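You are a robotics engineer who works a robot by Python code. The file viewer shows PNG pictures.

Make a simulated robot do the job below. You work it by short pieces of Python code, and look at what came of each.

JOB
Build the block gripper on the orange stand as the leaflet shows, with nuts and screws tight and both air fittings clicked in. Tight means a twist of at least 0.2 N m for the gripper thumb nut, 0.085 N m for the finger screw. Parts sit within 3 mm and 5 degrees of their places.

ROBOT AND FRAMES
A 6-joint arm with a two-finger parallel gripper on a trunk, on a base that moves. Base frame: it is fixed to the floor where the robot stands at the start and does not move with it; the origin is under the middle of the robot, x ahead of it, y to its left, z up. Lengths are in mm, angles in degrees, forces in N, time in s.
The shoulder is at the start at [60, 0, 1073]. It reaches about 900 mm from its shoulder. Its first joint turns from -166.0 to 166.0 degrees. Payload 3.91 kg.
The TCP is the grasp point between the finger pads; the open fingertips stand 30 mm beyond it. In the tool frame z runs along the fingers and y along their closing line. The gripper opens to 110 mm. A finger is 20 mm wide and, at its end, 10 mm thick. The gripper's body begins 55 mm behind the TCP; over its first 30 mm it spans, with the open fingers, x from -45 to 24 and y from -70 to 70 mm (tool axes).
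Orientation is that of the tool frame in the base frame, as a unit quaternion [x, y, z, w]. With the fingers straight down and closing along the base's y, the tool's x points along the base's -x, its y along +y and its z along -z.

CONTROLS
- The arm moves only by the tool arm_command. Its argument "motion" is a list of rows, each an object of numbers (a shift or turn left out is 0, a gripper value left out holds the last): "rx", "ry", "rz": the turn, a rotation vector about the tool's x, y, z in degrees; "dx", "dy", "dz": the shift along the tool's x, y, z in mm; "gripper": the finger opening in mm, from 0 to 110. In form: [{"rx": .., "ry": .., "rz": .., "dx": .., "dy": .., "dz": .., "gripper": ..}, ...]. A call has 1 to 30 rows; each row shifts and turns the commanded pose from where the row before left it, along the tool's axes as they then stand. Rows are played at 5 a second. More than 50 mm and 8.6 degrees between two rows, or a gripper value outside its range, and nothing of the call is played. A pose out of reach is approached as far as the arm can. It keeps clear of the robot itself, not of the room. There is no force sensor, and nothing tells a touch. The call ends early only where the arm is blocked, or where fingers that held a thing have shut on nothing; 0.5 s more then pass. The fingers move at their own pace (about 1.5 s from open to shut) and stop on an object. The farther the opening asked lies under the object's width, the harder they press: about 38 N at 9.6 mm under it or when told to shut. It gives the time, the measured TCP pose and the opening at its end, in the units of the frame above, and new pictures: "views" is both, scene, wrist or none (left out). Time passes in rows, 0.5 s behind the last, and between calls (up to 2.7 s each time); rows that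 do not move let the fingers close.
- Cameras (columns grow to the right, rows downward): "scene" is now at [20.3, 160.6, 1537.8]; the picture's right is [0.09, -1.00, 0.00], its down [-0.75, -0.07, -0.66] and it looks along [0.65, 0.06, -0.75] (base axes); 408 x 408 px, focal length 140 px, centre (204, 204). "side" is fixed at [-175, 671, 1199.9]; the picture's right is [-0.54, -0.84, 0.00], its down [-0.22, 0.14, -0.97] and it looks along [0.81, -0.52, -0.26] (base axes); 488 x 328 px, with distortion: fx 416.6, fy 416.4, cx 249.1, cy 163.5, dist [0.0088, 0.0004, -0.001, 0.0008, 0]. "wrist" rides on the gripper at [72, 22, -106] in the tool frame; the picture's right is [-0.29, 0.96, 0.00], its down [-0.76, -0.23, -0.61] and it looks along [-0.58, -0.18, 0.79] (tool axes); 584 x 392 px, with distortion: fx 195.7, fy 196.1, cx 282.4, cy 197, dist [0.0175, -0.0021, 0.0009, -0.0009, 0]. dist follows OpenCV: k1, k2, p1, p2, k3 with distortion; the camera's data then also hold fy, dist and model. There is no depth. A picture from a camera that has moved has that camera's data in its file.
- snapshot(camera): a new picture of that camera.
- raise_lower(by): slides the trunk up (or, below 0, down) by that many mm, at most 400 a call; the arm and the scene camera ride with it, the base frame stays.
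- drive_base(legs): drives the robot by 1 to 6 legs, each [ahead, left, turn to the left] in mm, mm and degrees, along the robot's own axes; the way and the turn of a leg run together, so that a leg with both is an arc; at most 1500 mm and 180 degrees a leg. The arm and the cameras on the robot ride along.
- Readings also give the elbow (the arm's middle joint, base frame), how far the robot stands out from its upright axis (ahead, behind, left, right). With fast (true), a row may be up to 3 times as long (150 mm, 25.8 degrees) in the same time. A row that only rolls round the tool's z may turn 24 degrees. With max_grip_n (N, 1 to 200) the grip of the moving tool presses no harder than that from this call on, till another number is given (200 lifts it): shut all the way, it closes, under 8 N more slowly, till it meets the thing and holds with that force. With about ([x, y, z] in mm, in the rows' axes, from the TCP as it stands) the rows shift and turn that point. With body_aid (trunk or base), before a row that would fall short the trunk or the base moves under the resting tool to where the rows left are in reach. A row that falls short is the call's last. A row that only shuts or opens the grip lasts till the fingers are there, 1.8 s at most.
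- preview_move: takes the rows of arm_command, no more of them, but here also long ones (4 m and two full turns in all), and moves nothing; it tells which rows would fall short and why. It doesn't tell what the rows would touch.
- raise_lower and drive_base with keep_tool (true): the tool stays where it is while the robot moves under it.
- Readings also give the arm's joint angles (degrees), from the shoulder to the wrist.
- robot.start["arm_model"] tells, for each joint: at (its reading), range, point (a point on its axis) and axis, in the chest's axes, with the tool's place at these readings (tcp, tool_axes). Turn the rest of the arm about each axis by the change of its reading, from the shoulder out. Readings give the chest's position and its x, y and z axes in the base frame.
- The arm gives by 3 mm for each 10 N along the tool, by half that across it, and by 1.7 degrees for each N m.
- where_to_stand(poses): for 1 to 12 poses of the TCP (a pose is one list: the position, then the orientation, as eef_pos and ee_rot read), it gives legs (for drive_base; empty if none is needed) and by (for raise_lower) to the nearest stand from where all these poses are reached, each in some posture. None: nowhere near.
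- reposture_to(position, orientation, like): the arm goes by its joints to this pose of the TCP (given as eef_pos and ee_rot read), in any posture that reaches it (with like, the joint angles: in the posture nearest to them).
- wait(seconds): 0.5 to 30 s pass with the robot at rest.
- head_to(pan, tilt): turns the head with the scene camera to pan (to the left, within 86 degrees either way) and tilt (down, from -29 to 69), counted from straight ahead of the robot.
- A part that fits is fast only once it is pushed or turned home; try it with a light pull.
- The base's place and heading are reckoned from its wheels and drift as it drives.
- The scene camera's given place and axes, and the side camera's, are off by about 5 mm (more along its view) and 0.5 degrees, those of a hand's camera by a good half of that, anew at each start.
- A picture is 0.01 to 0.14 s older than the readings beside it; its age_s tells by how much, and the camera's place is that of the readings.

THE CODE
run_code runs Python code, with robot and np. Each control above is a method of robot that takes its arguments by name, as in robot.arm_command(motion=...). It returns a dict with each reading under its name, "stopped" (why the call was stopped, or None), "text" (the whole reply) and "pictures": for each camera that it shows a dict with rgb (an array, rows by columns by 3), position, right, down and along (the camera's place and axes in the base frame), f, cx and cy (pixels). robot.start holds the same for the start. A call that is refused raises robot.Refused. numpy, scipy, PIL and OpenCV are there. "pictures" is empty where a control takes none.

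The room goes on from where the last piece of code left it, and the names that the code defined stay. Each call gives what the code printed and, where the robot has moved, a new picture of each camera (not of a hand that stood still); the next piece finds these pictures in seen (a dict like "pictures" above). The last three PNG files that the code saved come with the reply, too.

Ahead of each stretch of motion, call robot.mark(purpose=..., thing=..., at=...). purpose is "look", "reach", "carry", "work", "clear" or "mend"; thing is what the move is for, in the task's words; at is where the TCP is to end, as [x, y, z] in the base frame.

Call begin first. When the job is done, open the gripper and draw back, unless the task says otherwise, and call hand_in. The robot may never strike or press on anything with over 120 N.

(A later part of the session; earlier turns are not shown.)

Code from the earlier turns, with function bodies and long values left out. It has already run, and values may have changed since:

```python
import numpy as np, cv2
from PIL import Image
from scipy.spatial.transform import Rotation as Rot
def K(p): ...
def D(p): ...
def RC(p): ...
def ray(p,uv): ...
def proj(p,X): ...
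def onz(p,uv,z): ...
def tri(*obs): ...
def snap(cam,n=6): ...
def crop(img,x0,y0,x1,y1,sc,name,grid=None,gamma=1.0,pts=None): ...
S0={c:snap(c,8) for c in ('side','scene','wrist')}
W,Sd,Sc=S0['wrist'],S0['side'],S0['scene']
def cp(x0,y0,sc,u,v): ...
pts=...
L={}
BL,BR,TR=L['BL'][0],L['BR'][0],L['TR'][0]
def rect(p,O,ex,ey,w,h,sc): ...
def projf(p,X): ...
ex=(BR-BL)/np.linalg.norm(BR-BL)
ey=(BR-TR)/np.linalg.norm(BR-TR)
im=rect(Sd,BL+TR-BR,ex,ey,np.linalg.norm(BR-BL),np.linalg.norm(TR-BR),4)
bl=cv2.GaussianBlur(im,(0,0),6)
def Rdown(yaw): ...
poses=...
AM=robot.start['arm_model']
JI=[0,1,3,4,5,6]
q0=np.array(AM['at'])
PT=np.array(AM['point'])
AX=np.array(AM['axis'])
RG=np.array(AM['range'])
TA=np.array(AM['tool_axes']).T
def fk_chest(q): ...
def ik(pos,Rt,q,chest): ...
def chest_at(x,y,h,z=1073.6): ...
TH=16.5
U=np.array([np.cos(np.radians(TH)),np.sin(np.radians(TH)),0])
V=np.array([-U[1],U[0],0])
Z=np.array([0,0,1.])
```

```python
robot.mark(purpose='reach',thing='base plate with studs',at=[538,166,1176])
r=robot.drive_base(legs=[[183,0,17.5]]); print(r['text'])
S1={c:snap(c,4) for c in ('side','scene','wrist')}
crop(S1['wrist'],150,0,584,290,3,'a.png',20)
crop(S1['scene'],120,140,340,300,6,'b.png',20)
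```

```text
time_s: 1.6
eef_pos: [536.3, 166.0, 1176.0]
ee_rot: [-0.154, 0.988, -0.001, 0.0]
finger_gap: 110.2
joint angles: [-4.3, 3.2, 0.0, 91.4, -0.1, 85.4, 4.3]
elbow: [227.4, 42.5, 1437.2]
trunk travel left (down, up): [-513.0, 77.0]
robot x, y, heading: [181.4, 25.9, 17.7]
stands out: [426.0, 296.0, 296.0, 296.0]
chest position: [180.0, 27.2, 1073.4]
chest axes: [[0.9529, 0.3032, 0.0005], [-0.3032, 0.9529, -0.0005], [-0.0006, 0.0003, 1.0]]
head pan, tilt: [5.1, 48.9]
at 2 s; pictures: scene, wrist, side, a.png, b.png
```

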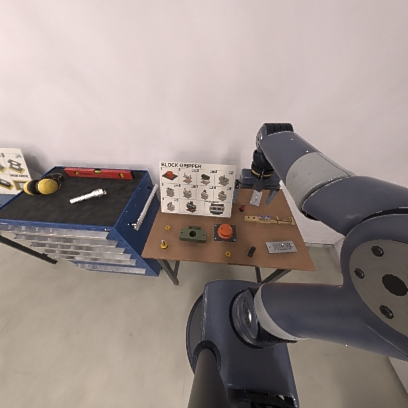

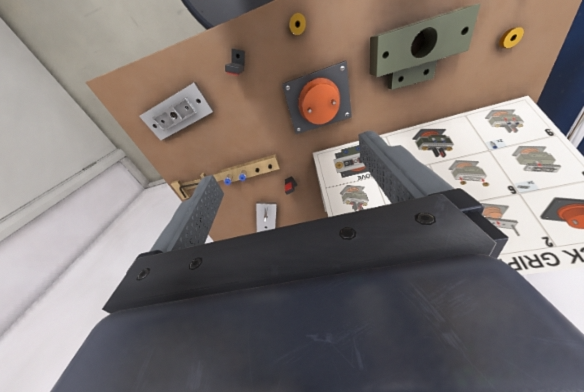

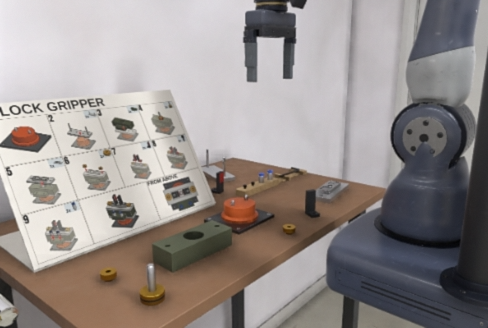

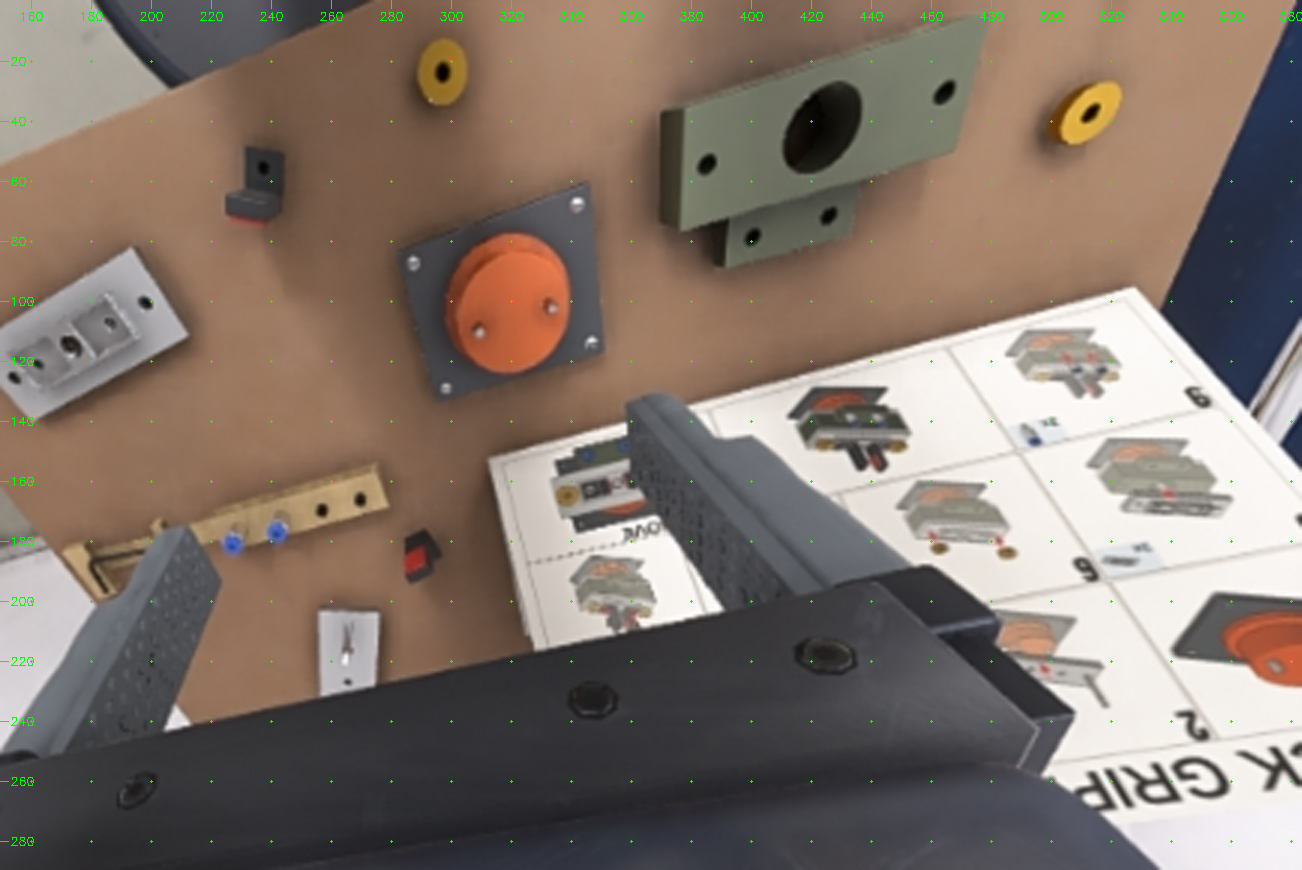

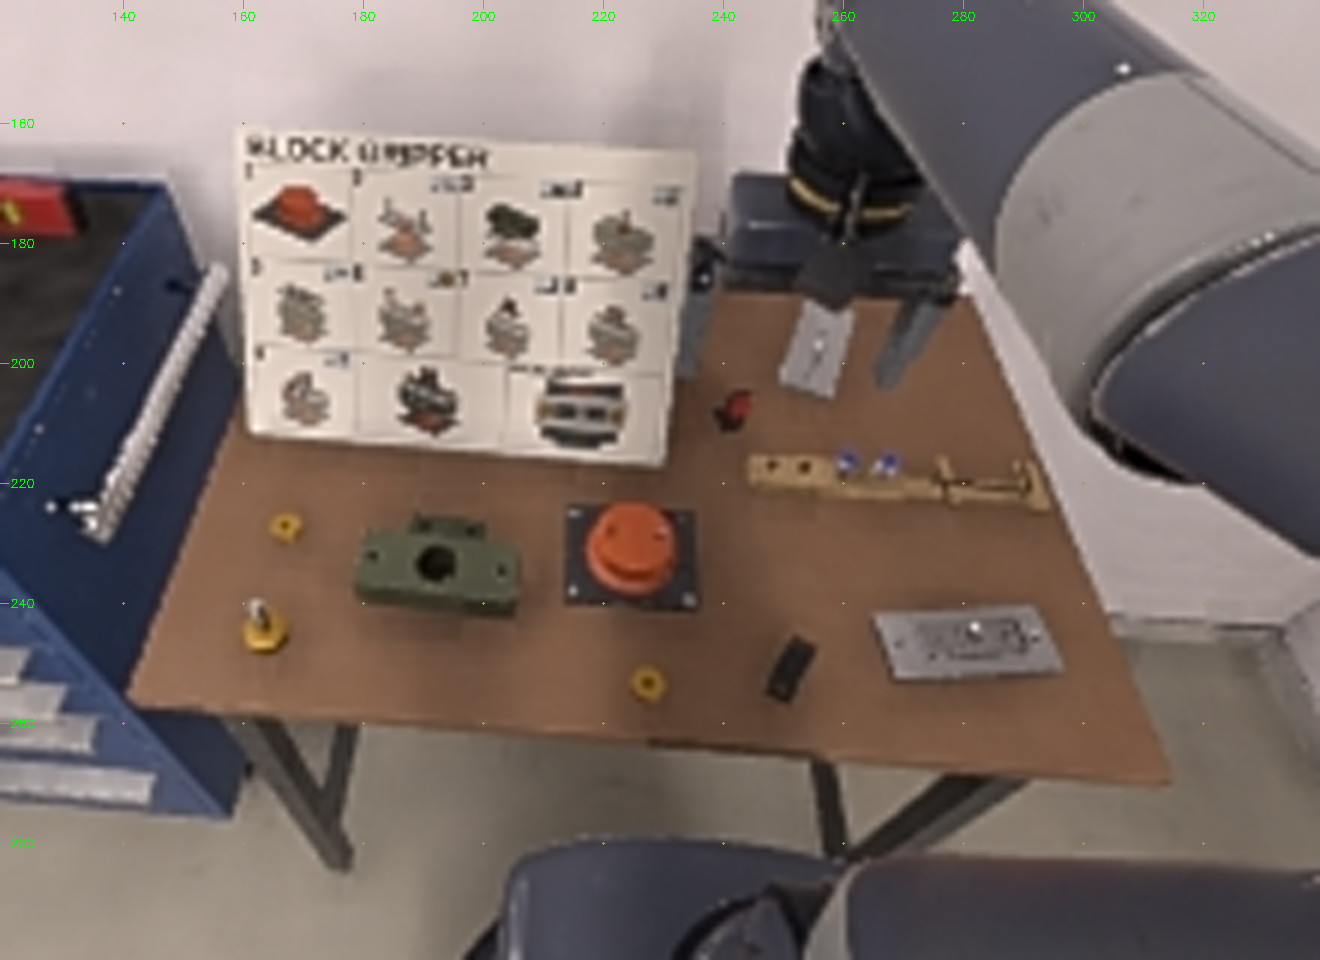

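```python
def camtool(p,r):
    Rt=Rot.from_quat(r['ee_rot']).as_matrix()
    return Rt.T@(p['position']-np.array(r['eef_pos'])), (Rt.T@RC(p))
np.set_printoptions(precision=4)
print(*camtool(robot.start['pictures']['wrist'],robot.start),sep='\n')
rr=robot.snapshot(camera='wrist'); print(rr.keys()); print(rr['text'])
print(*camtool(S1['wrist'],r),sep='\n')
print({k:v for k,v in S1['wrist'].items() if k!='rgb'})
print({k:v for k,v in rr['pictures']['wrist'].items() if k!='rgb'})
print({k:v for k,v in S0['wrist'].items() if k!='rgb'})
np.set_printoptions(precision=2)
TH=17.7
U=np.array([np.cos(np.radians(TH)),np.sin(np.radians(TH)),0]);V=np.array([-U[1],U[0],0])
def uvz(X): X=np.array(X); return np.stack([X@U,X@V,X[...,2]],-1)
def xyz(u,v,z): return u*U+v*V+z*Z
def top(p,u0,v0,z,half,sc,name,grid=10,gamma=1.0,hv=None,pts=None):
    hv=hv or half
    a=rect(p,xyz(u0+half,v0+hv,z),-V,-U,2*hv,2*half,sc)
    if gamma!=1: a=(255*(a/255.)**gamma).astype(np.uint8)
    a=a.copy()
    if grid:
      for v in np.arange(np.ceil((v0-hv)/grid)*grid,v0+hv,grid):
        X=int(round((v0+hv-v)*sc)); cv2.putText(a,'%g'%v,(X-12,12),0,.4,(0,255,0),1)
        for u in np.arange(np.ceil((u0-half)/grid)*grid,u0+half,grid):
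            Y=int(round((u0+half-u)*sc)); cv2.circle(a,(X,Y),1,(0,255,0),-1); cv2.putText(a,'%g'%u,(2,Y+4),0,.4,(0,255,0),1)
    if pts is not None:
        for u,v in pts: cv2.circle(a,(int(round((v0+hv-v)*sc)),int(round((u0+half-u)*sc))),1,(0,255,255),-1)
    if name: Image.fromarray(a).save(name)
    return a
W1=snap('wrist',10)
top(W1,650,20,855,260,1.8,'a.png',50,hv=420)
crop(W1,275,55,360,140,12,'b.png',10)
crop(W1,130,75,225,145,12,'c.png',10)
```

```text
[  71.3   21.4 -105.3]
[[-0.2883 -0.7609 -0.5814]
 [ 0.9575 -0.2283 -0.176 ]
 [ 0.0012 -0.6074  0.7944]]
dict_keys(['stopped', 'text', 'taken', 'pictures'])
taken
[  71.1814   21.8908 -107.0215]
[[-0.2923 -0.7596 -0.5811]
 [ 0.9563 -0.2322 -0.1774]
 [-0.0002 -0.6076  0.7943]]
{'position': array([ 461.8,  165.4, 1283. ]), 'right': array([-0.0127,  0.9999, -0.0018]), 'down': array([0.7941, 0.0111, 0.6078]), 'along': array([ 0.6078,  0.0063, -0.7941]), 'f': 195.7, 'cx': 282.4, 'cy': 197.0, 'fy': 196.1, 'dist': array([ 0.0175, -0.0021,  0.0009, -0.0009,  0.    ]), 'model': 'radial', 'age_s': 0.034, 'sd': np.float64(2.7078931952602248)}
{'position': array([ 461.8,  165.4, 1283. ]), 'right': array([-0.0127,  0.9999, -0.0018]), 'down': array([0.7941, 0.0111, 0.6078]), 'along': array([ 0.6078,  0.0063, -0.7941]), 'f': 195.7, 'cx': 282.4, 'cy': 197.0, 'fy': 196.1, 'dist': array([ 0.0175, -0.0021,  0.0009, -0.0009,  0.    ]), 'model': 'radial', 'age_s': 0.034}
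{'position': array([ 311.7,   46.4, 1281. ]), 'right': array([ 0.2883,  0.9576, -0.0012]), 'down': array([ 0.7609, -0.2283,  0.6074]), 'along': array([ 0.5814, -0.176 , -0.7944]), 'f': 195.7, 'cx': 282.4, 'cy': 197.0, 'fy': 196.1, 'dist': array([ 0.0175, -0.0021,  0.0009, -0.0009,  0.    ]), 'model': 'radial', 'age_s': 0.037, 'sd': np.float64(5.891932370044659)}
at 2 s; pictures: a.png, b.png, c.png
```

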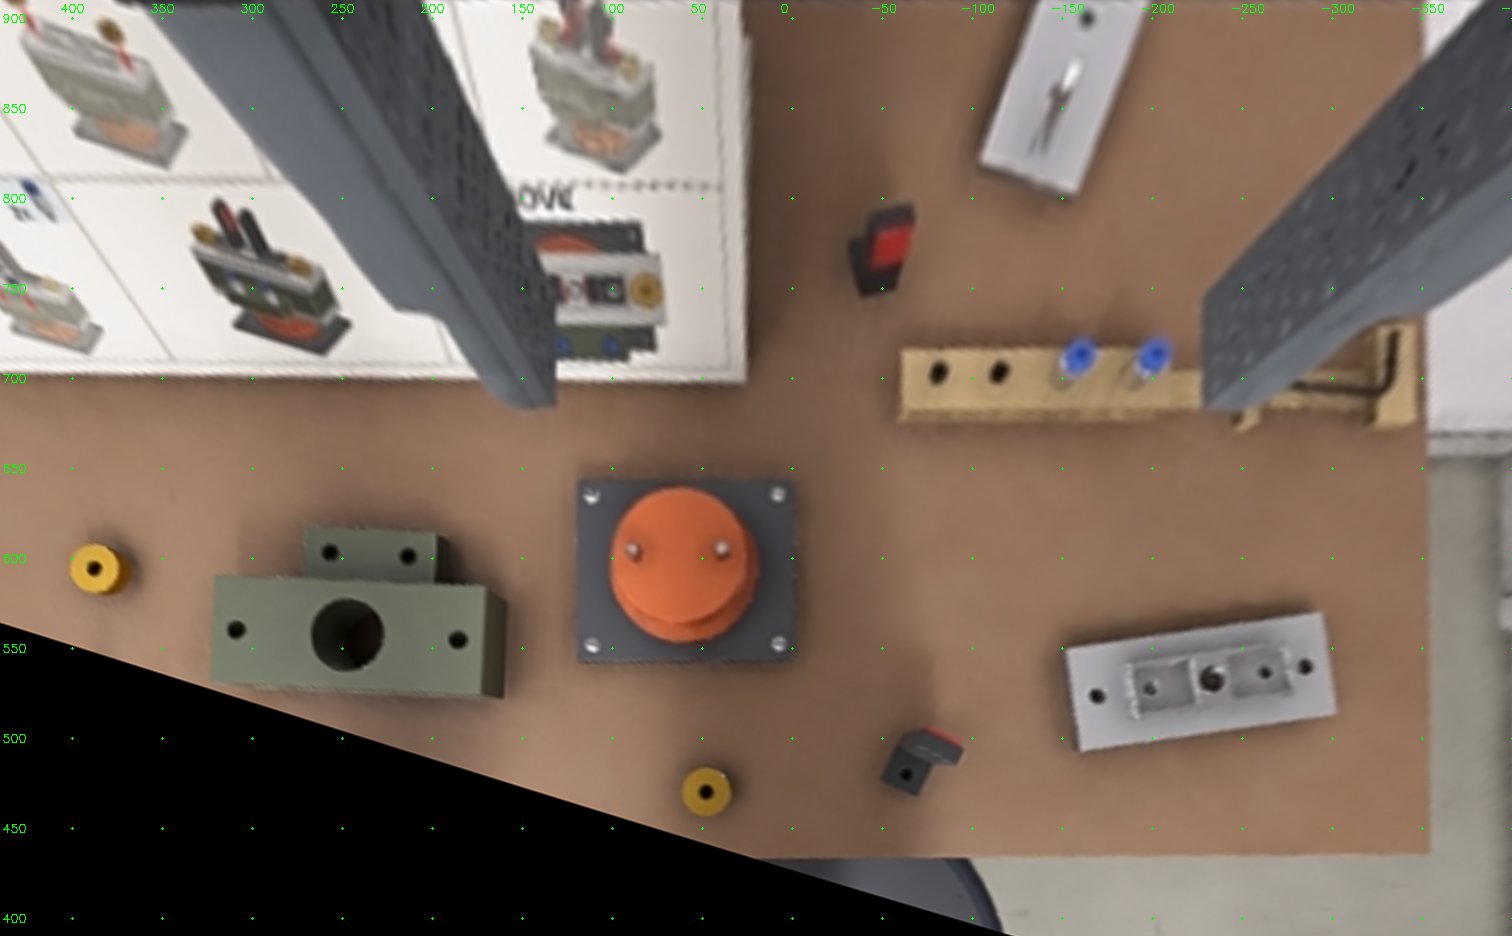

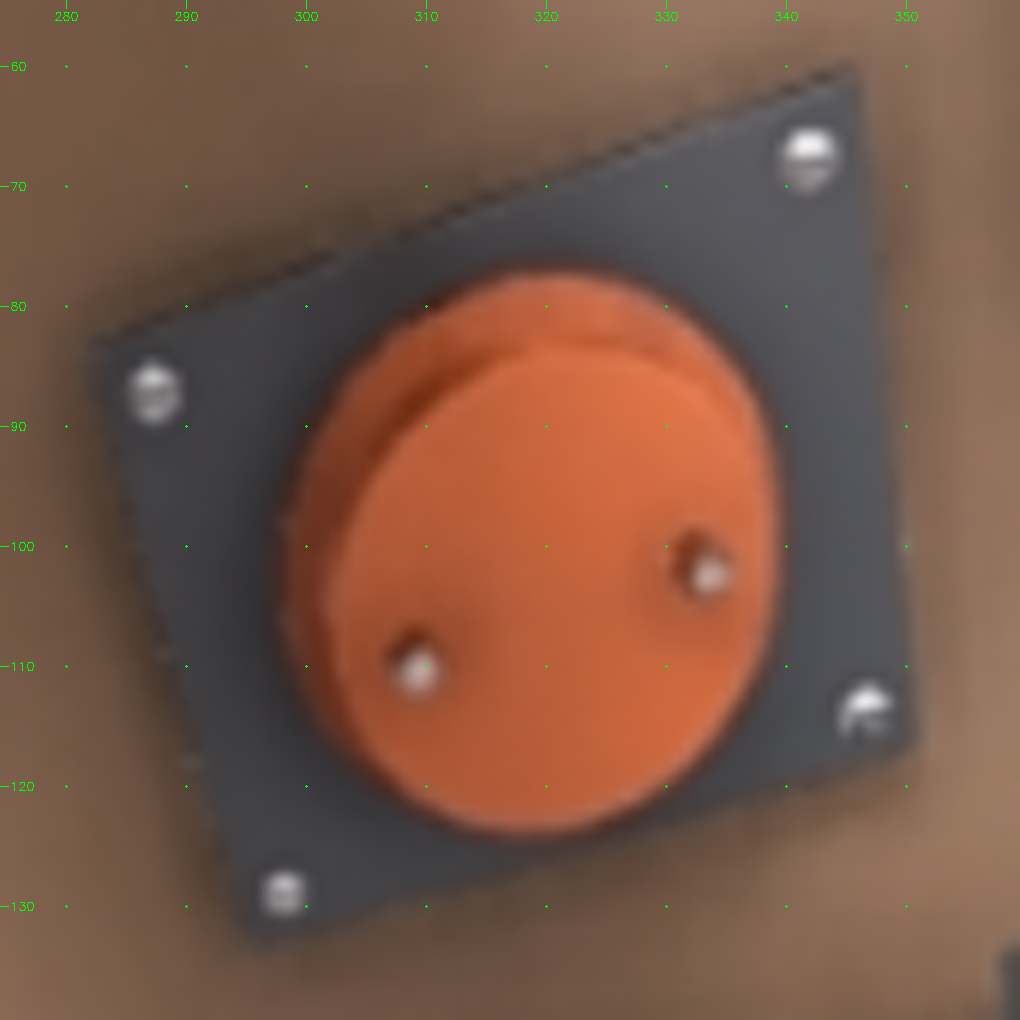

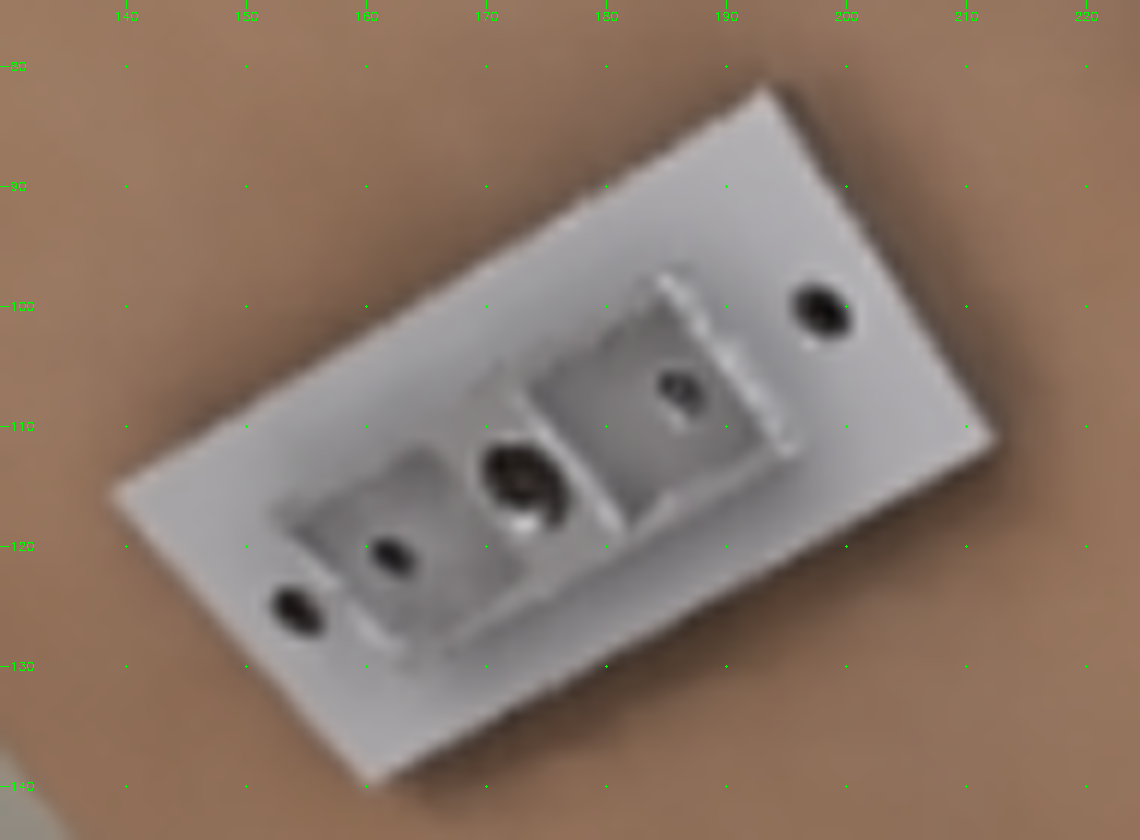

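```python
# pose vector in table frame: [u,v,z,yaw(rel. to table),tilt about tool y,tilt about tool x]
def PR(w):
    w=np.r_[w,np.zeros(6-len(w))]
    return xyz(*w[:3]), Rdown(TH+w[3])*Rot.from_euler('YX',[w[4],w[5]],degrees=True)
def toW(pos,R,near=0):
    e=(Rdown(TH).inv()*R).as_euler('ZYX',degrees=True); y=-e[0]; y+=360*np.round((near-y)/360)
    return np.r_[uvz(pos),y,e[1],e[2]]
CT=np.array([72,22,-106.]); 
CR=np.array([[-0.2922,-0.7597,-0.5809],[0.9564,-0.2321,-0.1775],[0,-0.6074,0.7944]]); u_,_,vt_=np.linalg.svd(CR); CR=u_@vt_
def cam2tool(p):
    Rt=RC(p)@CR.T; return np.array(p['position'])-Rt@CT, Rot.from_matrix(Rt)
CMD=(toW(r['eef_pos'],Rot.from_quat(r['ee_rot']))+toW(*cam2tool(W1)))/2; print(CMD); CMD[4:]=0
LAST=r; VIEWS={}
def mkrows(poses,start,grips=None):
    rows=[];p0,R0=start
    for i,(p,R) in enumerate(poses):
        d=R0.inv().apply(p-p0); rv=(R0.inv()*R).as_rotvec(degrees=True)
        row={k:round(float(x),4) for k,x in zip(('dx','dy','dz','rx','ry','rz'),np.r_[d,rv]) if abs(x)>5e-5}
        if not row: row={'dz':0.0}
        if grips is not None and grips[i] is not None: row['gripper']=float(grips[i])
        rows.append(row);p0,R0=p,R
    return rows
def plan(wps,vmax=42,wmax=8.2,blend=40,acc=14,start=None):
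    s0=CMD if start is None else start
    Wp=[np.array(s0,float)]+[np.r_[w,np.zeros(6-len(w))].astype(float) for w in wps]
    def dist(a,b): return max(np.linalg.norm(b[:3]-a[:3]),np.linalg.norm(b[3:]-a[3:])*vmax/wmax)
    pts=[Wp[0]]
    for i in range(1,len(Wp)-1):
        a,b,c=Wp[i-1:i+2]; f1=min(.5,blend/max(dist(a,b),1e-6));f2=min(.5,blend/max(dist(b,c),1e-6))
        A=b+(a-b)*f1;C=b+(c-b)*f2
        for t in np.linspace(0,1,15): pts.append((1-t)**2*A+2*t*(1-t)*b+t*t*C)
    pts.append(Wp[-1]); pts=np.array(pts)
    s=np.r_[0,np.cumsum([dist(pts[i],pts[i+1])+1e-9 for i in range(len(pts)-1)])]; Ltot=s[-1]
    acc=min(acc,vmax)
    n=1
    while True:
        st=np.array([min(vmax,acc*(k+1),acc*(n-k)) for k in range(n)],float)
        if st.sum()>=Ltot: break
        n+=1
    ss=np.cumsum(st)*Ltot/st.sum()
    return np.array([[np.interp(x,s,pts[:,j]) for j in range(6)] for x in ss])
def meas(r=None):
    r=r or LAST; return toW(r['eef_pos'],Rot.from_quat(r['ee_rot']),CMD[3])
def play(ws,grips=None,quiet=False,**kw):
    global CMD,LAST
    for i in range(0,len(ws),30):
        w=ws[i:i+30]; rows=mkrows([PR(x) for x in w],PR(CMD),None if grips is None else grips[i:i+30])
        LAST=robot.arm_command(motion=rows,**kw); CMD=np.array(w[-1],float)
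        if LAST['stopped']: print('STOPPED',LAST['text']); raise RuntimeError('stopped')
    if not quiet: print('t',LAST['time_s'],'cmd',CMD,'err',meas()-CMD,'gap',LAST['finger_gap'],'q',LAST['joint angles'],'trunk',LAST['trunk travel left (down, up)'])
    return LAST
def go(*wps,grip=None,grip_at=0,vmax=42,wmax=8.2,blend=40,acc=14,**kw):
    ws=plan(wps,vmax,wmax,blend,acc); g=[None]*len(ws)
    if grip is not None: g[min(grip_at,len(ws)-1)]=grip
    return play(ws,g,**kw)
def grip(g,n=1,**kw): return play([CMD.copy()]*n,[g]+[None]*(n-1),**kw)
def mark(purpose,thing,w): robot.mark(purpose=purpose,thing=thing,at=[round(float(x),1) for x in xyz(*w[:3])])
def look(name,n=8):
    p=snap('wrist',n); p['cmd']=CMD.copy(); p['eef']=meas(); p['camw']=toW(*cam2tool(p),CMD[3]); p['gap']=LAST['finger_gap']; p['q']=LAST['joint angles']
    p['side']=snap('side',4)
    VIEWS[name]=p; print(name,'eef-cmd',p['eef']-CMD,'cam-cmd',p['camw']-CMD); return p
w1=look('w1')
mark('reach','base plate with studs',[873,-157,882])
go([765,-150,1010,-12],grip=80)
w2=look('w2')
crop(w2,100,0,480,250,4,'a.png',20)
top(w2,705,-205,866,45,5,'b.png',10,hv=155)
```

```text
[ 561.8    -4.96 1176.52    0.02    0.01    0.11]
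w1 eef-cmd [-0.42  0.05 -0.52  0.    0.02  0.11] cam-cmd [ 0.42 -0.05  0.52 -0.    0.    0.1 ]
t 4.5 cmd [ 765. -150. 1010.  -12.    0.    0.] err [ 0.3  -0.4   0.1   0.03 -0.01 -0.11] gap 79.9 q [13.1, 43.9, 0.0, 65.5, 0.1, 70.6, -1.3] trunk [-513.0, 77.0]
w2 eef-cmd [ 0.3  -0.4   0.1   0.03 -0.01 -0.11] cam-cmd [ 0.22 -1.87  0.54  0.15  0.06  0.04]
at 5 s; pictures: scene, wrist, side, a.png, b.png
```

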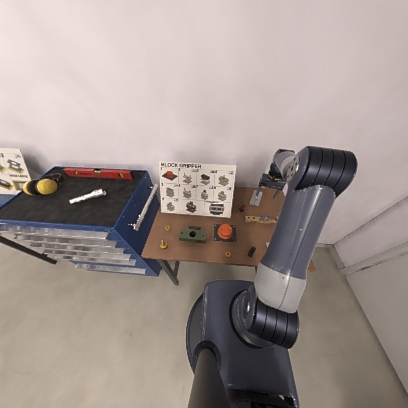

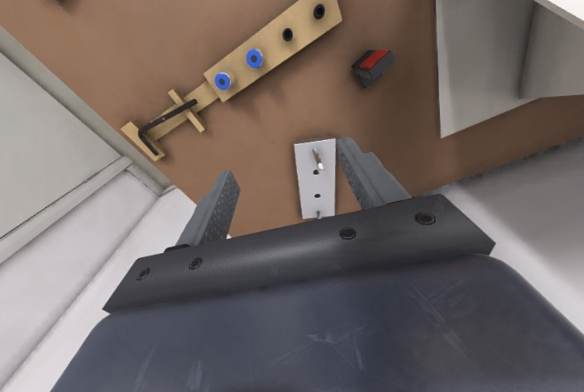

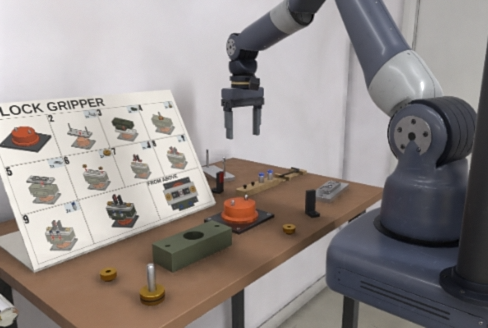

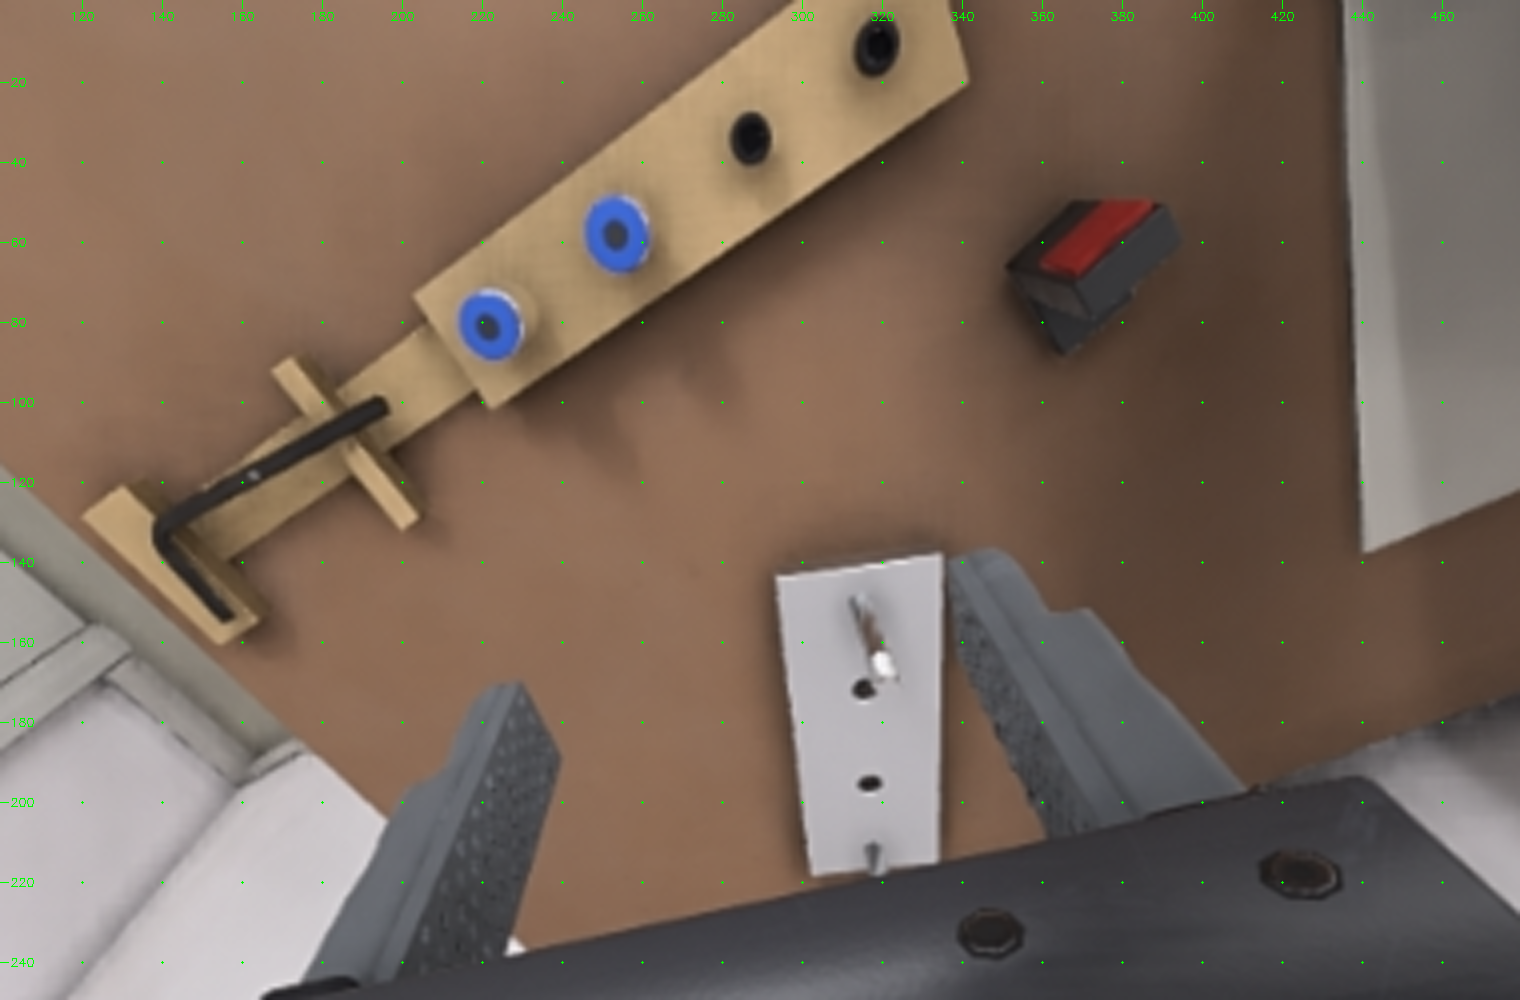

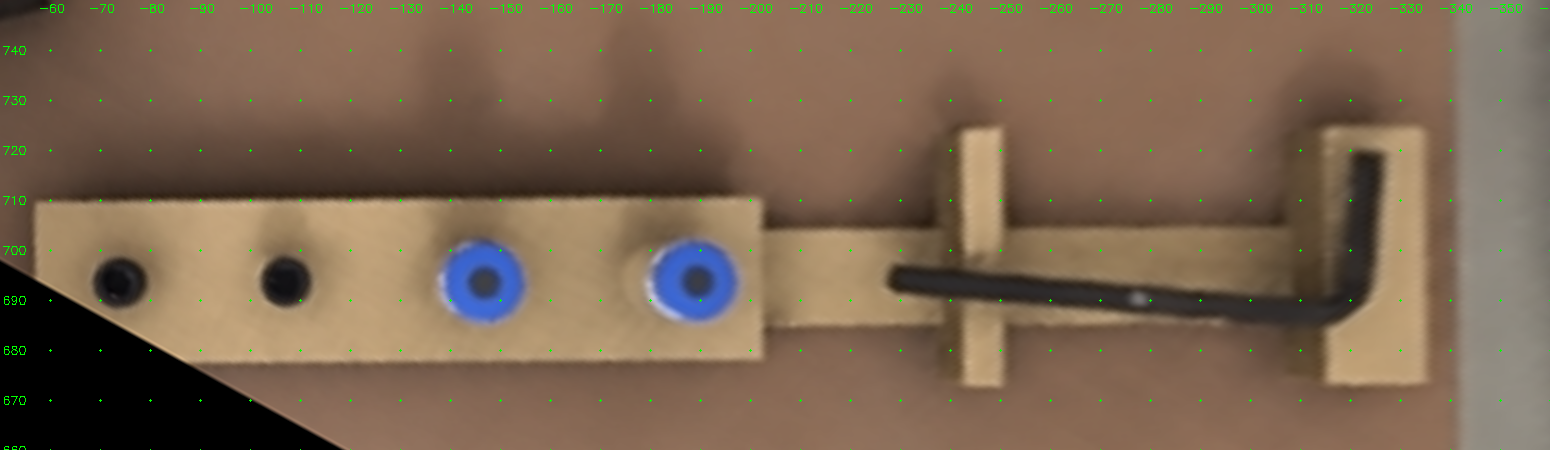

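```python
from scipy.ndimage import map_coordinates
RT=Rot.from_euler('z',TH,degrees=True).as_matrix()   # table->base
PAR={};PRI={}
def par(name,val,sig):
    PAR[name]=np.array(val,float).reshape(-1).copy(); PRI[name]=(PAR[name].copy(),np.broadcast_to(np.array(sig,float),PAR[name].shape).copy())
par('mount',np.zeros(8),[3,3,4,.35,.35,.35,.4,.4]); PAR['mount'][6:]=-.4; PRI['mount'][0][6:]=-.4
par('sidec',np.zeros(6),[8,8,8,.7,.7,.7])
RD0=Rot.from_quat([0,1,0,0]).as_matrix()
def rv2m(v): return cv2.Rodrigues(np.radians(np.array(v,float)))[0]
def Rw(w):
    w=np.r_[w,np.zeros(6-len(w))]
    return rv2m([0,0,w[3]])@RD0@rv2m([0,w[4],0])@rv2m([w[5],0,0])
SIDE0=S0['side']; SIDE_R=RT.T@RC(SIDE0); SIDE_P=RT.T@SIDE0['position']
def campose(view,frame='w'):
    if view.endswith('.s'):
        m=PAR['sidec']; return SIDE_P+m[:3], SIDE_R@rv2m(m[3:6])
    m=PAR['mount']; c=CT+m[:3]; R=CR@rv2m(m[3:6])
    if frame=='t': return c,R
    w=PAR['@'+view]; Rt=Rw(w); return w[:3]+Rt@c, Rt@R
def intr(view):
    if view.endswith('.s'): p=SIDE0; return p['f'],p['fy'],p['cx']-.4,p['cy']-.4,p['dist']
    m=PAR['mount']; return 195.7,196.1,282.4+m[6],197+m[7],W1['dist']
def pj(view,X,frame='w'):
    X=np.atleast_2d(np.array(X,float))
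    if frame=='t' and view.endswith('.s'):
        w=PAR['@'+view[:-2]]; X=w[:3]+X@Rw(w).T
    c,R=campose(view,frame); Xc=(X-c)@R; fx,fy,cx,cy,(k1,k2,p1,p2,_)=intr(view)
    z=np.maximum(Xc[:,2],1e-3); x=Xc[:,0]/z;y=Xc[:,1]/z; r2=np.minimum(x*x+y*y,6); g=1+k1*r2+k2*r2*r2
    return np.c_[fx*(x*g+2*p1*x*y+p2*(r2+2*x*x))+cx, fy*(y*g+p1*(r2+2*y*y)+2*p2*x*y)+cy]
def vray(view,uv,frame='w'):
    fx,fy,cx,cy,d=intr(view); n=cv2.undistortPoints(np.array([[uv]],float),np.array([[fx,0,cx],[0,fy,cy],[0,0,1]]),np.array(d))[0,0]
    c,R=campose(view,frame); d=R@np.r_[n,1]
    if frame=='t' and view.endswith('.s'):
        w=PAR['@'+view[:-2]]; c=Rw(w).T@(c-w[:3]); d=Rw(w).T@d
    return c,d/np.linalg.norm(d)
def bp(view,uv,z,frame='w',ax=2):
    o,d=vray(view,uv,frame); return o+d*(z-o[ax])/d[ax]
def vtri(*obs,frame='w'):
    A=np.zeros((3,3));b=np.zeros(3)
    for p,uv in obs:
        o,d=vray(p,uv,frame); M=np.eye(3)-np.outer(d,d); A+=M;b+=M@o
    X=np.linalg.solve(A,b); return X,[np.round(pj(p,X,frame)[0]-np.array(uv),1) for p,uv in obs]
def img(view): return VIEWS[view[:-2]]['side']['rgb'] if view.endswith('.s') else VIEWS[view]['rgb']
def addview(name):
    p=VIEWS[name]; w=.25*p['cmd']+.42*p['eef']+.33*p['camw']; par('@'+name,w,[.35,.35,.35,.07,.07,.07])
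_look=look
def look(name,n=8):
    p=_look(name,n); addview(name); return p
for n in VIEWS: addview(n)
FEAT={};OBS={}
def feat(name,deps,fn,frame='w'): FEAT[name]=(deps,fn,frame)   # fn(t)-> (N,3), t in 0..1
def circ(c,r,t): a=2*np.pi*t; return np.c_[c[0]+r*np.cos(a),c[1]+r*np.sin(a),c[2]+0*a]
def circle(name,c,r,sig=[20,20,20,3],frame='w'):
    par(name,np.r_[c,r],sig); feat(name,[name],lambda t:circ(PAR[name][:3],PAR[name][3],t),frame)
def rectpts(L,W,t,m=.06):
    k=np.minimum((t*4).astype(int),3); s=(t*4-k)*(1-2*m)+m; C=np.array([[1,-1],[1,1],[-1,1],[-1,-1],[1,-1]])*np.array([L/2,W/2])
    return np.c_[C[k]*(1-s[:,None])+C[k+1]*s[:,None],0*t]
def place(w,X):
    w=np.r_[w,np.zeros(6-len(w))]; return w[:3]+np.atleast_2d(X)@(rv2m([0,0,w[3]])@rv2m([w[5],w[4],0])).T
def measure(view,name,rng=2.5,N=40,tr=None,pol=0,minq=4,chan=None,wt=1.):
    deps,fn,fr=FEAT[name]; t=(np.arange(N)+.5)/N
    if tr is not None:
        t=t[np.any([((t-a)%1)<(b-a) for a,b in tr],0)]
    P=pj(view,fn(t),fr); T=pj(view,fn(t+1e-4),fr)-P; T/=np.linalg.norm(T,axis=1)[:,None]+1e-12; Nn=np.c_[T[:,1],-T[:,0]]
    Pall=pj(view,fn((np.arange(16)+.5)/16),fr)
    if np.sum((P-Pall.mean(0))*Nn)<0: Nn=-Nn
    I=img(view).astype(float); s=np.arange(-rng-.5,rng+.51,.1)
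    if chan is not None: I=(I@np.array(chan,float))[...,None]
    Q=P[:,None]+s[None,:,None]*Nn[:,None]
    pr=np.stack([map_coordinates(I[...,c],[Q[...,1],Q[...,0]],order=3,mode='nearest') for c in range(I.shape[2])],-1)
    g=pr[:,10:]-pr[:,:-10]; sm=s[5:-5]
    G=np.linalg.norm(g,axis=2)/np.sqrt(I.shape[2]) if pol==0 else pol*g.mean(2)
    k=G.argmax(1); q=G.max(1); ok=(k>0)&(k<len(sm)-1)&(q>minq)&(P[:,0]>2)&(P[:,1]>2)&(P[:,0]<I.shape[1]-3)&(P[:,1]<I.shape[0]-3)
    M=P+sm[k][:,None]*Nn
    if ok.sum()>=2: OBS[(view,name)]=dict(t=t[ok],M=M[ok],N=Nn[ok],w=wt*min(1,np.sqrt(10/ok.sum()))/.2)
    else: OBS.pop((view,name),None)
    return ok.sum()
def pointobs(view,name,uv,sig=.4):
    OBS[(view,name)]=dict(t=np.zeros(2),M=np.array([uv,uv],float),N=np.eye(2),w=1/sig)
def point(name,X,sig=30,frame='w'):
    par(name,X,sig); feat(name,[name],lambda t:np.tile(PAR[name],(len(t),1)),frame)
def res(key):
    o=OBS[key]; deps,fn,fr=FEAT[key[1]]; return np.sum((pj(key[0],fn(o['t']),fr)-o['M'])*o['N'],1)
def odeps(key):
    deps,fn,fr=FEAT[key[1]]; v=key[0]
    if v.endswith('.s'): return deps+['sidec']+(['@'+v[:-2]] if fr=='t' else [])
    return deps+['mount']+(['@'+v] if fr=='w' else [])
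SIG={}
def solve(free=None,it=4):
    keys=[k for k in OBS if free is None or any(d in free for d in odeps(k))]
    names=sorted({d for k in keys for d in odeps(k) if free is None or d in free}); off={};n=0
    for d in names: off[d]=n;n+=len(PAR[d])
    for _ in range(it):
        H=np.zeros((n,n));b=np.zeros(n)
        for d in names:
            i=np.arange(len(PAR[d]))+off[d]; H[i,i]+=1/PRI[d][1]**2; b[i]+=(PRI[d][0]-PAR[d])/PRI[d][1]**2
        for k in keys:
            r0=res(k); w=OBS[k]['w']/np.sqrt(1+(r0/.5)**2); J=[];ix=[]
            for d in dict.fromkeys(odeps(k)):
                if d not in off: continue
                for j in range(len(PAR[d])):
                    PAR[d][j]+=1e-3; J.append((res(k)-r0)*1e3*w); PAR[d][j]-=1e-3; ix.append(off[d]+j)
            J=np.array(J); H[np.ix_(ix,ix)]+=J@J.T; b[ix]-=J@(r0*w)
        dx=np.linalg.solve(H,b)
        for d in names: PAR[d]+=dx[off[d]:off[d]+len(PAR[d])]
    sg=np.sqrt(np.diag(np.linalg.inv(H)))
    for d in names: SIG[d]=sg[off[d]:off[d]+len(PAR[d])]
def track(view,name,rng=4,**kw):
    """find the feature in the picture by a 2D shift, then measure its edges"""
    m0=PAR['mount'].copy(); s0=PAR['sidec'].copy(); side=view.endswith('.s')
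    for rg in (rng,min(rng,2.),1.2):
        if measure(view,name,rg,**kw)<2: break
        if rg==1.2: break
        o=OBS[(view,name)]; r0=res((view,name)); d=np.zeros(2)
        for _ in range(8):
            w=1/np.sqrt(1+((r0+o['N']@d)/.7)**2); A=o['N']*w[:,None]; d=-np.linalg.solve(A.T@A+.05*np.eye(2),A.T@(r0*w))
        if side: PAR['sidec'][3:5]+=np.degrees(np.array([d[1],-d[0]])/416)
        else: PAR['mount'][6:]+=d
    PAR['mount'][:]=m0; PAR['sidec'][:]=s0
def rep(*names):
    for d in names: print(d,PAR[d],'+-',SIG.get(d))
def rms(view=None):
    print({k:(round(float(np.sqrt(np.mean(res(k)**2))),2),len(OBS[k]['t'])) for k in OBS if view is None or k[0]==view})
def show(view,box,sc,name,feats=(),extra=None,gamma=1.,obs=True,grid=20):
    x0,y0,x1,y1=box; pts=[]
    for f in feats: pts+=list(pj(view,FEAT[f][1]((np.arange(32)+.5)/32),FEAT[f][2]))
    if extra is not None: pts+=list(extra)
    crop(img(view),x0,y0,x1,y1,sc,name,grid,gamma,[p for p in pts if abs(p).max()<5000])
    if obs:
        a=np.array(Image.open(name))
        for f in feats:
            if (view,f) in OBS:
                for u,v in OBS[(view,f)]['M']: cv2.circle(a,(int((u-x0+.5)*sc),int((v-y0+.5)*sc)),1,(255,0,255),-1)
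        Image.fromarray(a).save(name)
def around(view,X,h,frame='w',hx=None):
    c=pj(view,X,frame)[0]; H,W_=img(view).shape[:2]; hx=hx or h
    return (max(0,int(c[0]-hx)),max(0,int(c[1]-h)),min(W_,int(c[0]+hx)),min(H,int(c[1]+h)))
def seg(a,b,n=10): return np.linspace(a,b,n)
def fingerpts(gap):
    P=[]
    for s in (1,-1):
        y=s*gap/2; P+=[seg([-10,y,-25],[-10,y,30]),seg([10,y,-25],[10,y,30]),seg([-10,y,30],[10,y,30]),seg([10,y,30],[10,y+10*s,30],5),seg([10,y+10*s,30],[10,y+10*s,0])]
    return np.vstack(P)
show('w2',(190,125,410,250),7,'a.png',extra=pj('w2',fingerpts(79.9),'t'))
for uv in [cp(100,0,4,775,576),cp(100,0,4,944,553),cp(100,0,4,939,863),cp(100,0,4,810,876),cp(100,0,4,864,689),cp(100,0,4,869,783)]: print(bp('w2',uv,860))
print(vtri(('w2',cp(100,0,4,775,576)),('w1',cp(150,0,3,318,612))),vtri(('w2',cp(100,0,4,944,553)),('w1',cp(150,0,3,380,613))))
print('screws',vtri(('w2',cp(100,0,4,877,47)),('w1',cp(150,0,3,360,501))),vtri(('w2',cp(100,0,4,750,138)),('w1',cp(150,0,3,322,512))))
print('fit',vtri(('w2',cp(100,0,4,615,234)),('w1',cp(150,0,3,277,533))),vtri(('w2',cp(100,0,4,487,327)),('w1',cp(150,0,3,232,545))))
```

```text
[ 798.5  -151.54  860.  ]
[818.77 -98.44 860.  ]
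[ 951.98 -147.93  860.  ]
[ 931.49 -201.44  860.  ]
[ 854.04 -142.29  860.  ]
[ 895.85 -157.82  860.  ]
(array([ 794.22, -151.  ,  869.31]), [array([-0.8, -0.1]), array([0.4, 0.1])]) (array([816.26, -99.25, 863.73]), [array([-0.6, -0.3]), array([0.3, 0.2])])
screws (array([693.74, -75.11, 877.64]), [array([-1.2, -0.2]), array([0.4, 0.2])]) (array([ 693.76, -106.79,  878.23]), [array([-1. , -0.1]), array([0.4, 0.1])])
fit (array([ 693.97, -142.85,  891.84]), [array([-0.9,  0. ]), array([0.4, 0. ])]) (array([ 694.27, -181.64,  890.79]), [array([-1. ,  0.2]), array([ 0.4, -0. ])])
at 5 s; pictures: a.png
```

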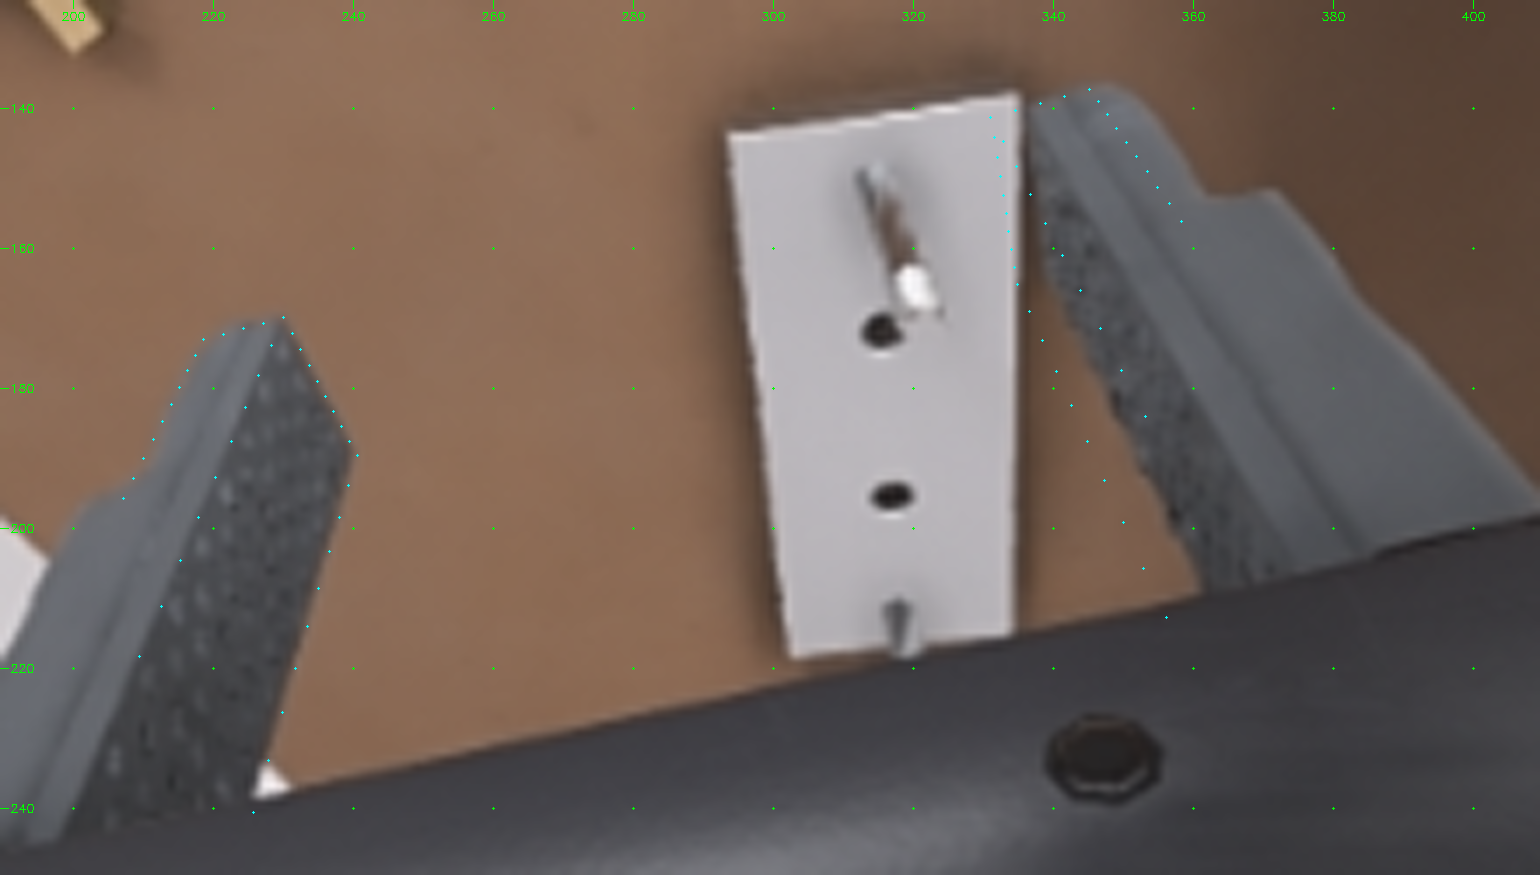

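```python
par('fing',[0,10,30],[1,.3,.3])
def line(a,b,t): a=np.array(a,float);b=np.array(b,float); return a+(b-a)*t[:,None]
def fingerfeats(view,which=('far','tip','end'),sides=(1,-1),rng=2):
    gap=VIEWS[view]['gap']; out=[]
    for s in sides:
        def mk(kind,s=s):
            def fn(t):
                dg,hw,zt=PAR['fing']; y=s*(gap+dg)/2
                if kind=='far': return line([-hw,y,-8],[-hw,y,zt-3],t)
                if kind=='tip': return line([-hw+2,y,zt],[hw-2,y,zt],t)
                if kind=='end': return line([hw,y+s*1.5,zt],[hw,y+s*6,zt],t)
            return fn
        for kind in which:
            n='f_%s_%s%d'%(view,kind,s); feat(n,['fing'],mk(kind),'t'); measure(view,n,rng,N=8); out.append(n)
    return out
PAR['mount'][1]=-2.2; PAR['mount'][2]=3
for rg in (3,1.5,1.2):
    F1=fingerfeats('w1',rng=rg); F2=fingerfeats('w2',rng=rg); OBS.pop(('w2','f_w2_tip1'),None); OBS.pop(('w1','f_w1_end-1'),None)
    solve(); rep('mount','fing')
rms()
show('w2',(190,125,410,250),7,'a.png',F2)
show('w1',(180,125,410,250),7,'b.png',F1)
```

```text
mount [-1.23 -2.17  1.44  0.05  0.07  0.2  -0.46 -0.39] +- [0.6  0.4  0.62 0.24 0.16 0.08 0.38 0.39]
fing [ 2.09  9.5  29.99] +- [0.31 0.08 0.3 ]
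mount [-1.57 -1.87  2.62 -0.07 -0.04 -0.14 -0.34 -0.49] +- [0.51 0.33 0.58 0.21 0.13 0.05 0.38 0.39]
fing [ 1.86  9.86 29.98] +- [0.3  0.06 0.3 ]
mount [-1.91 -1.81  2.69  0.01 -0.12 -0.15 -0.51 -0.4 ] +- [0.51 0.33 0.59 0.21 0.13 0.05 0.38 0.39]
fing [ 1.62  9.85 29.98] +- [0.3  0.06 0.3 ]
{('w1', 'f_w1_far1'): (0.27, 6), ('w1', 'f_w1_tip1'): (0.22, 7), ('w1', 'f_w1_end1'): (0.23, 8), ('w1', 'f_w1_far-1'): (0.1, 8), ('w1', 'f_w1_tip-1'): (0.11, 8), ('w2', 'f_w2_far1'): (0.42, 8), ('w2', 'f_w2_end1'): (0.19, 8), ('w2', 'f_w2_far-1'): (0.1, 8), ('w2', 'f_w2_tip-1'): (0.1, 8), ('w2', 'f_w2_end-1'): (0.26, 8)}
at 5 s; pictures: a.png, b.png
```

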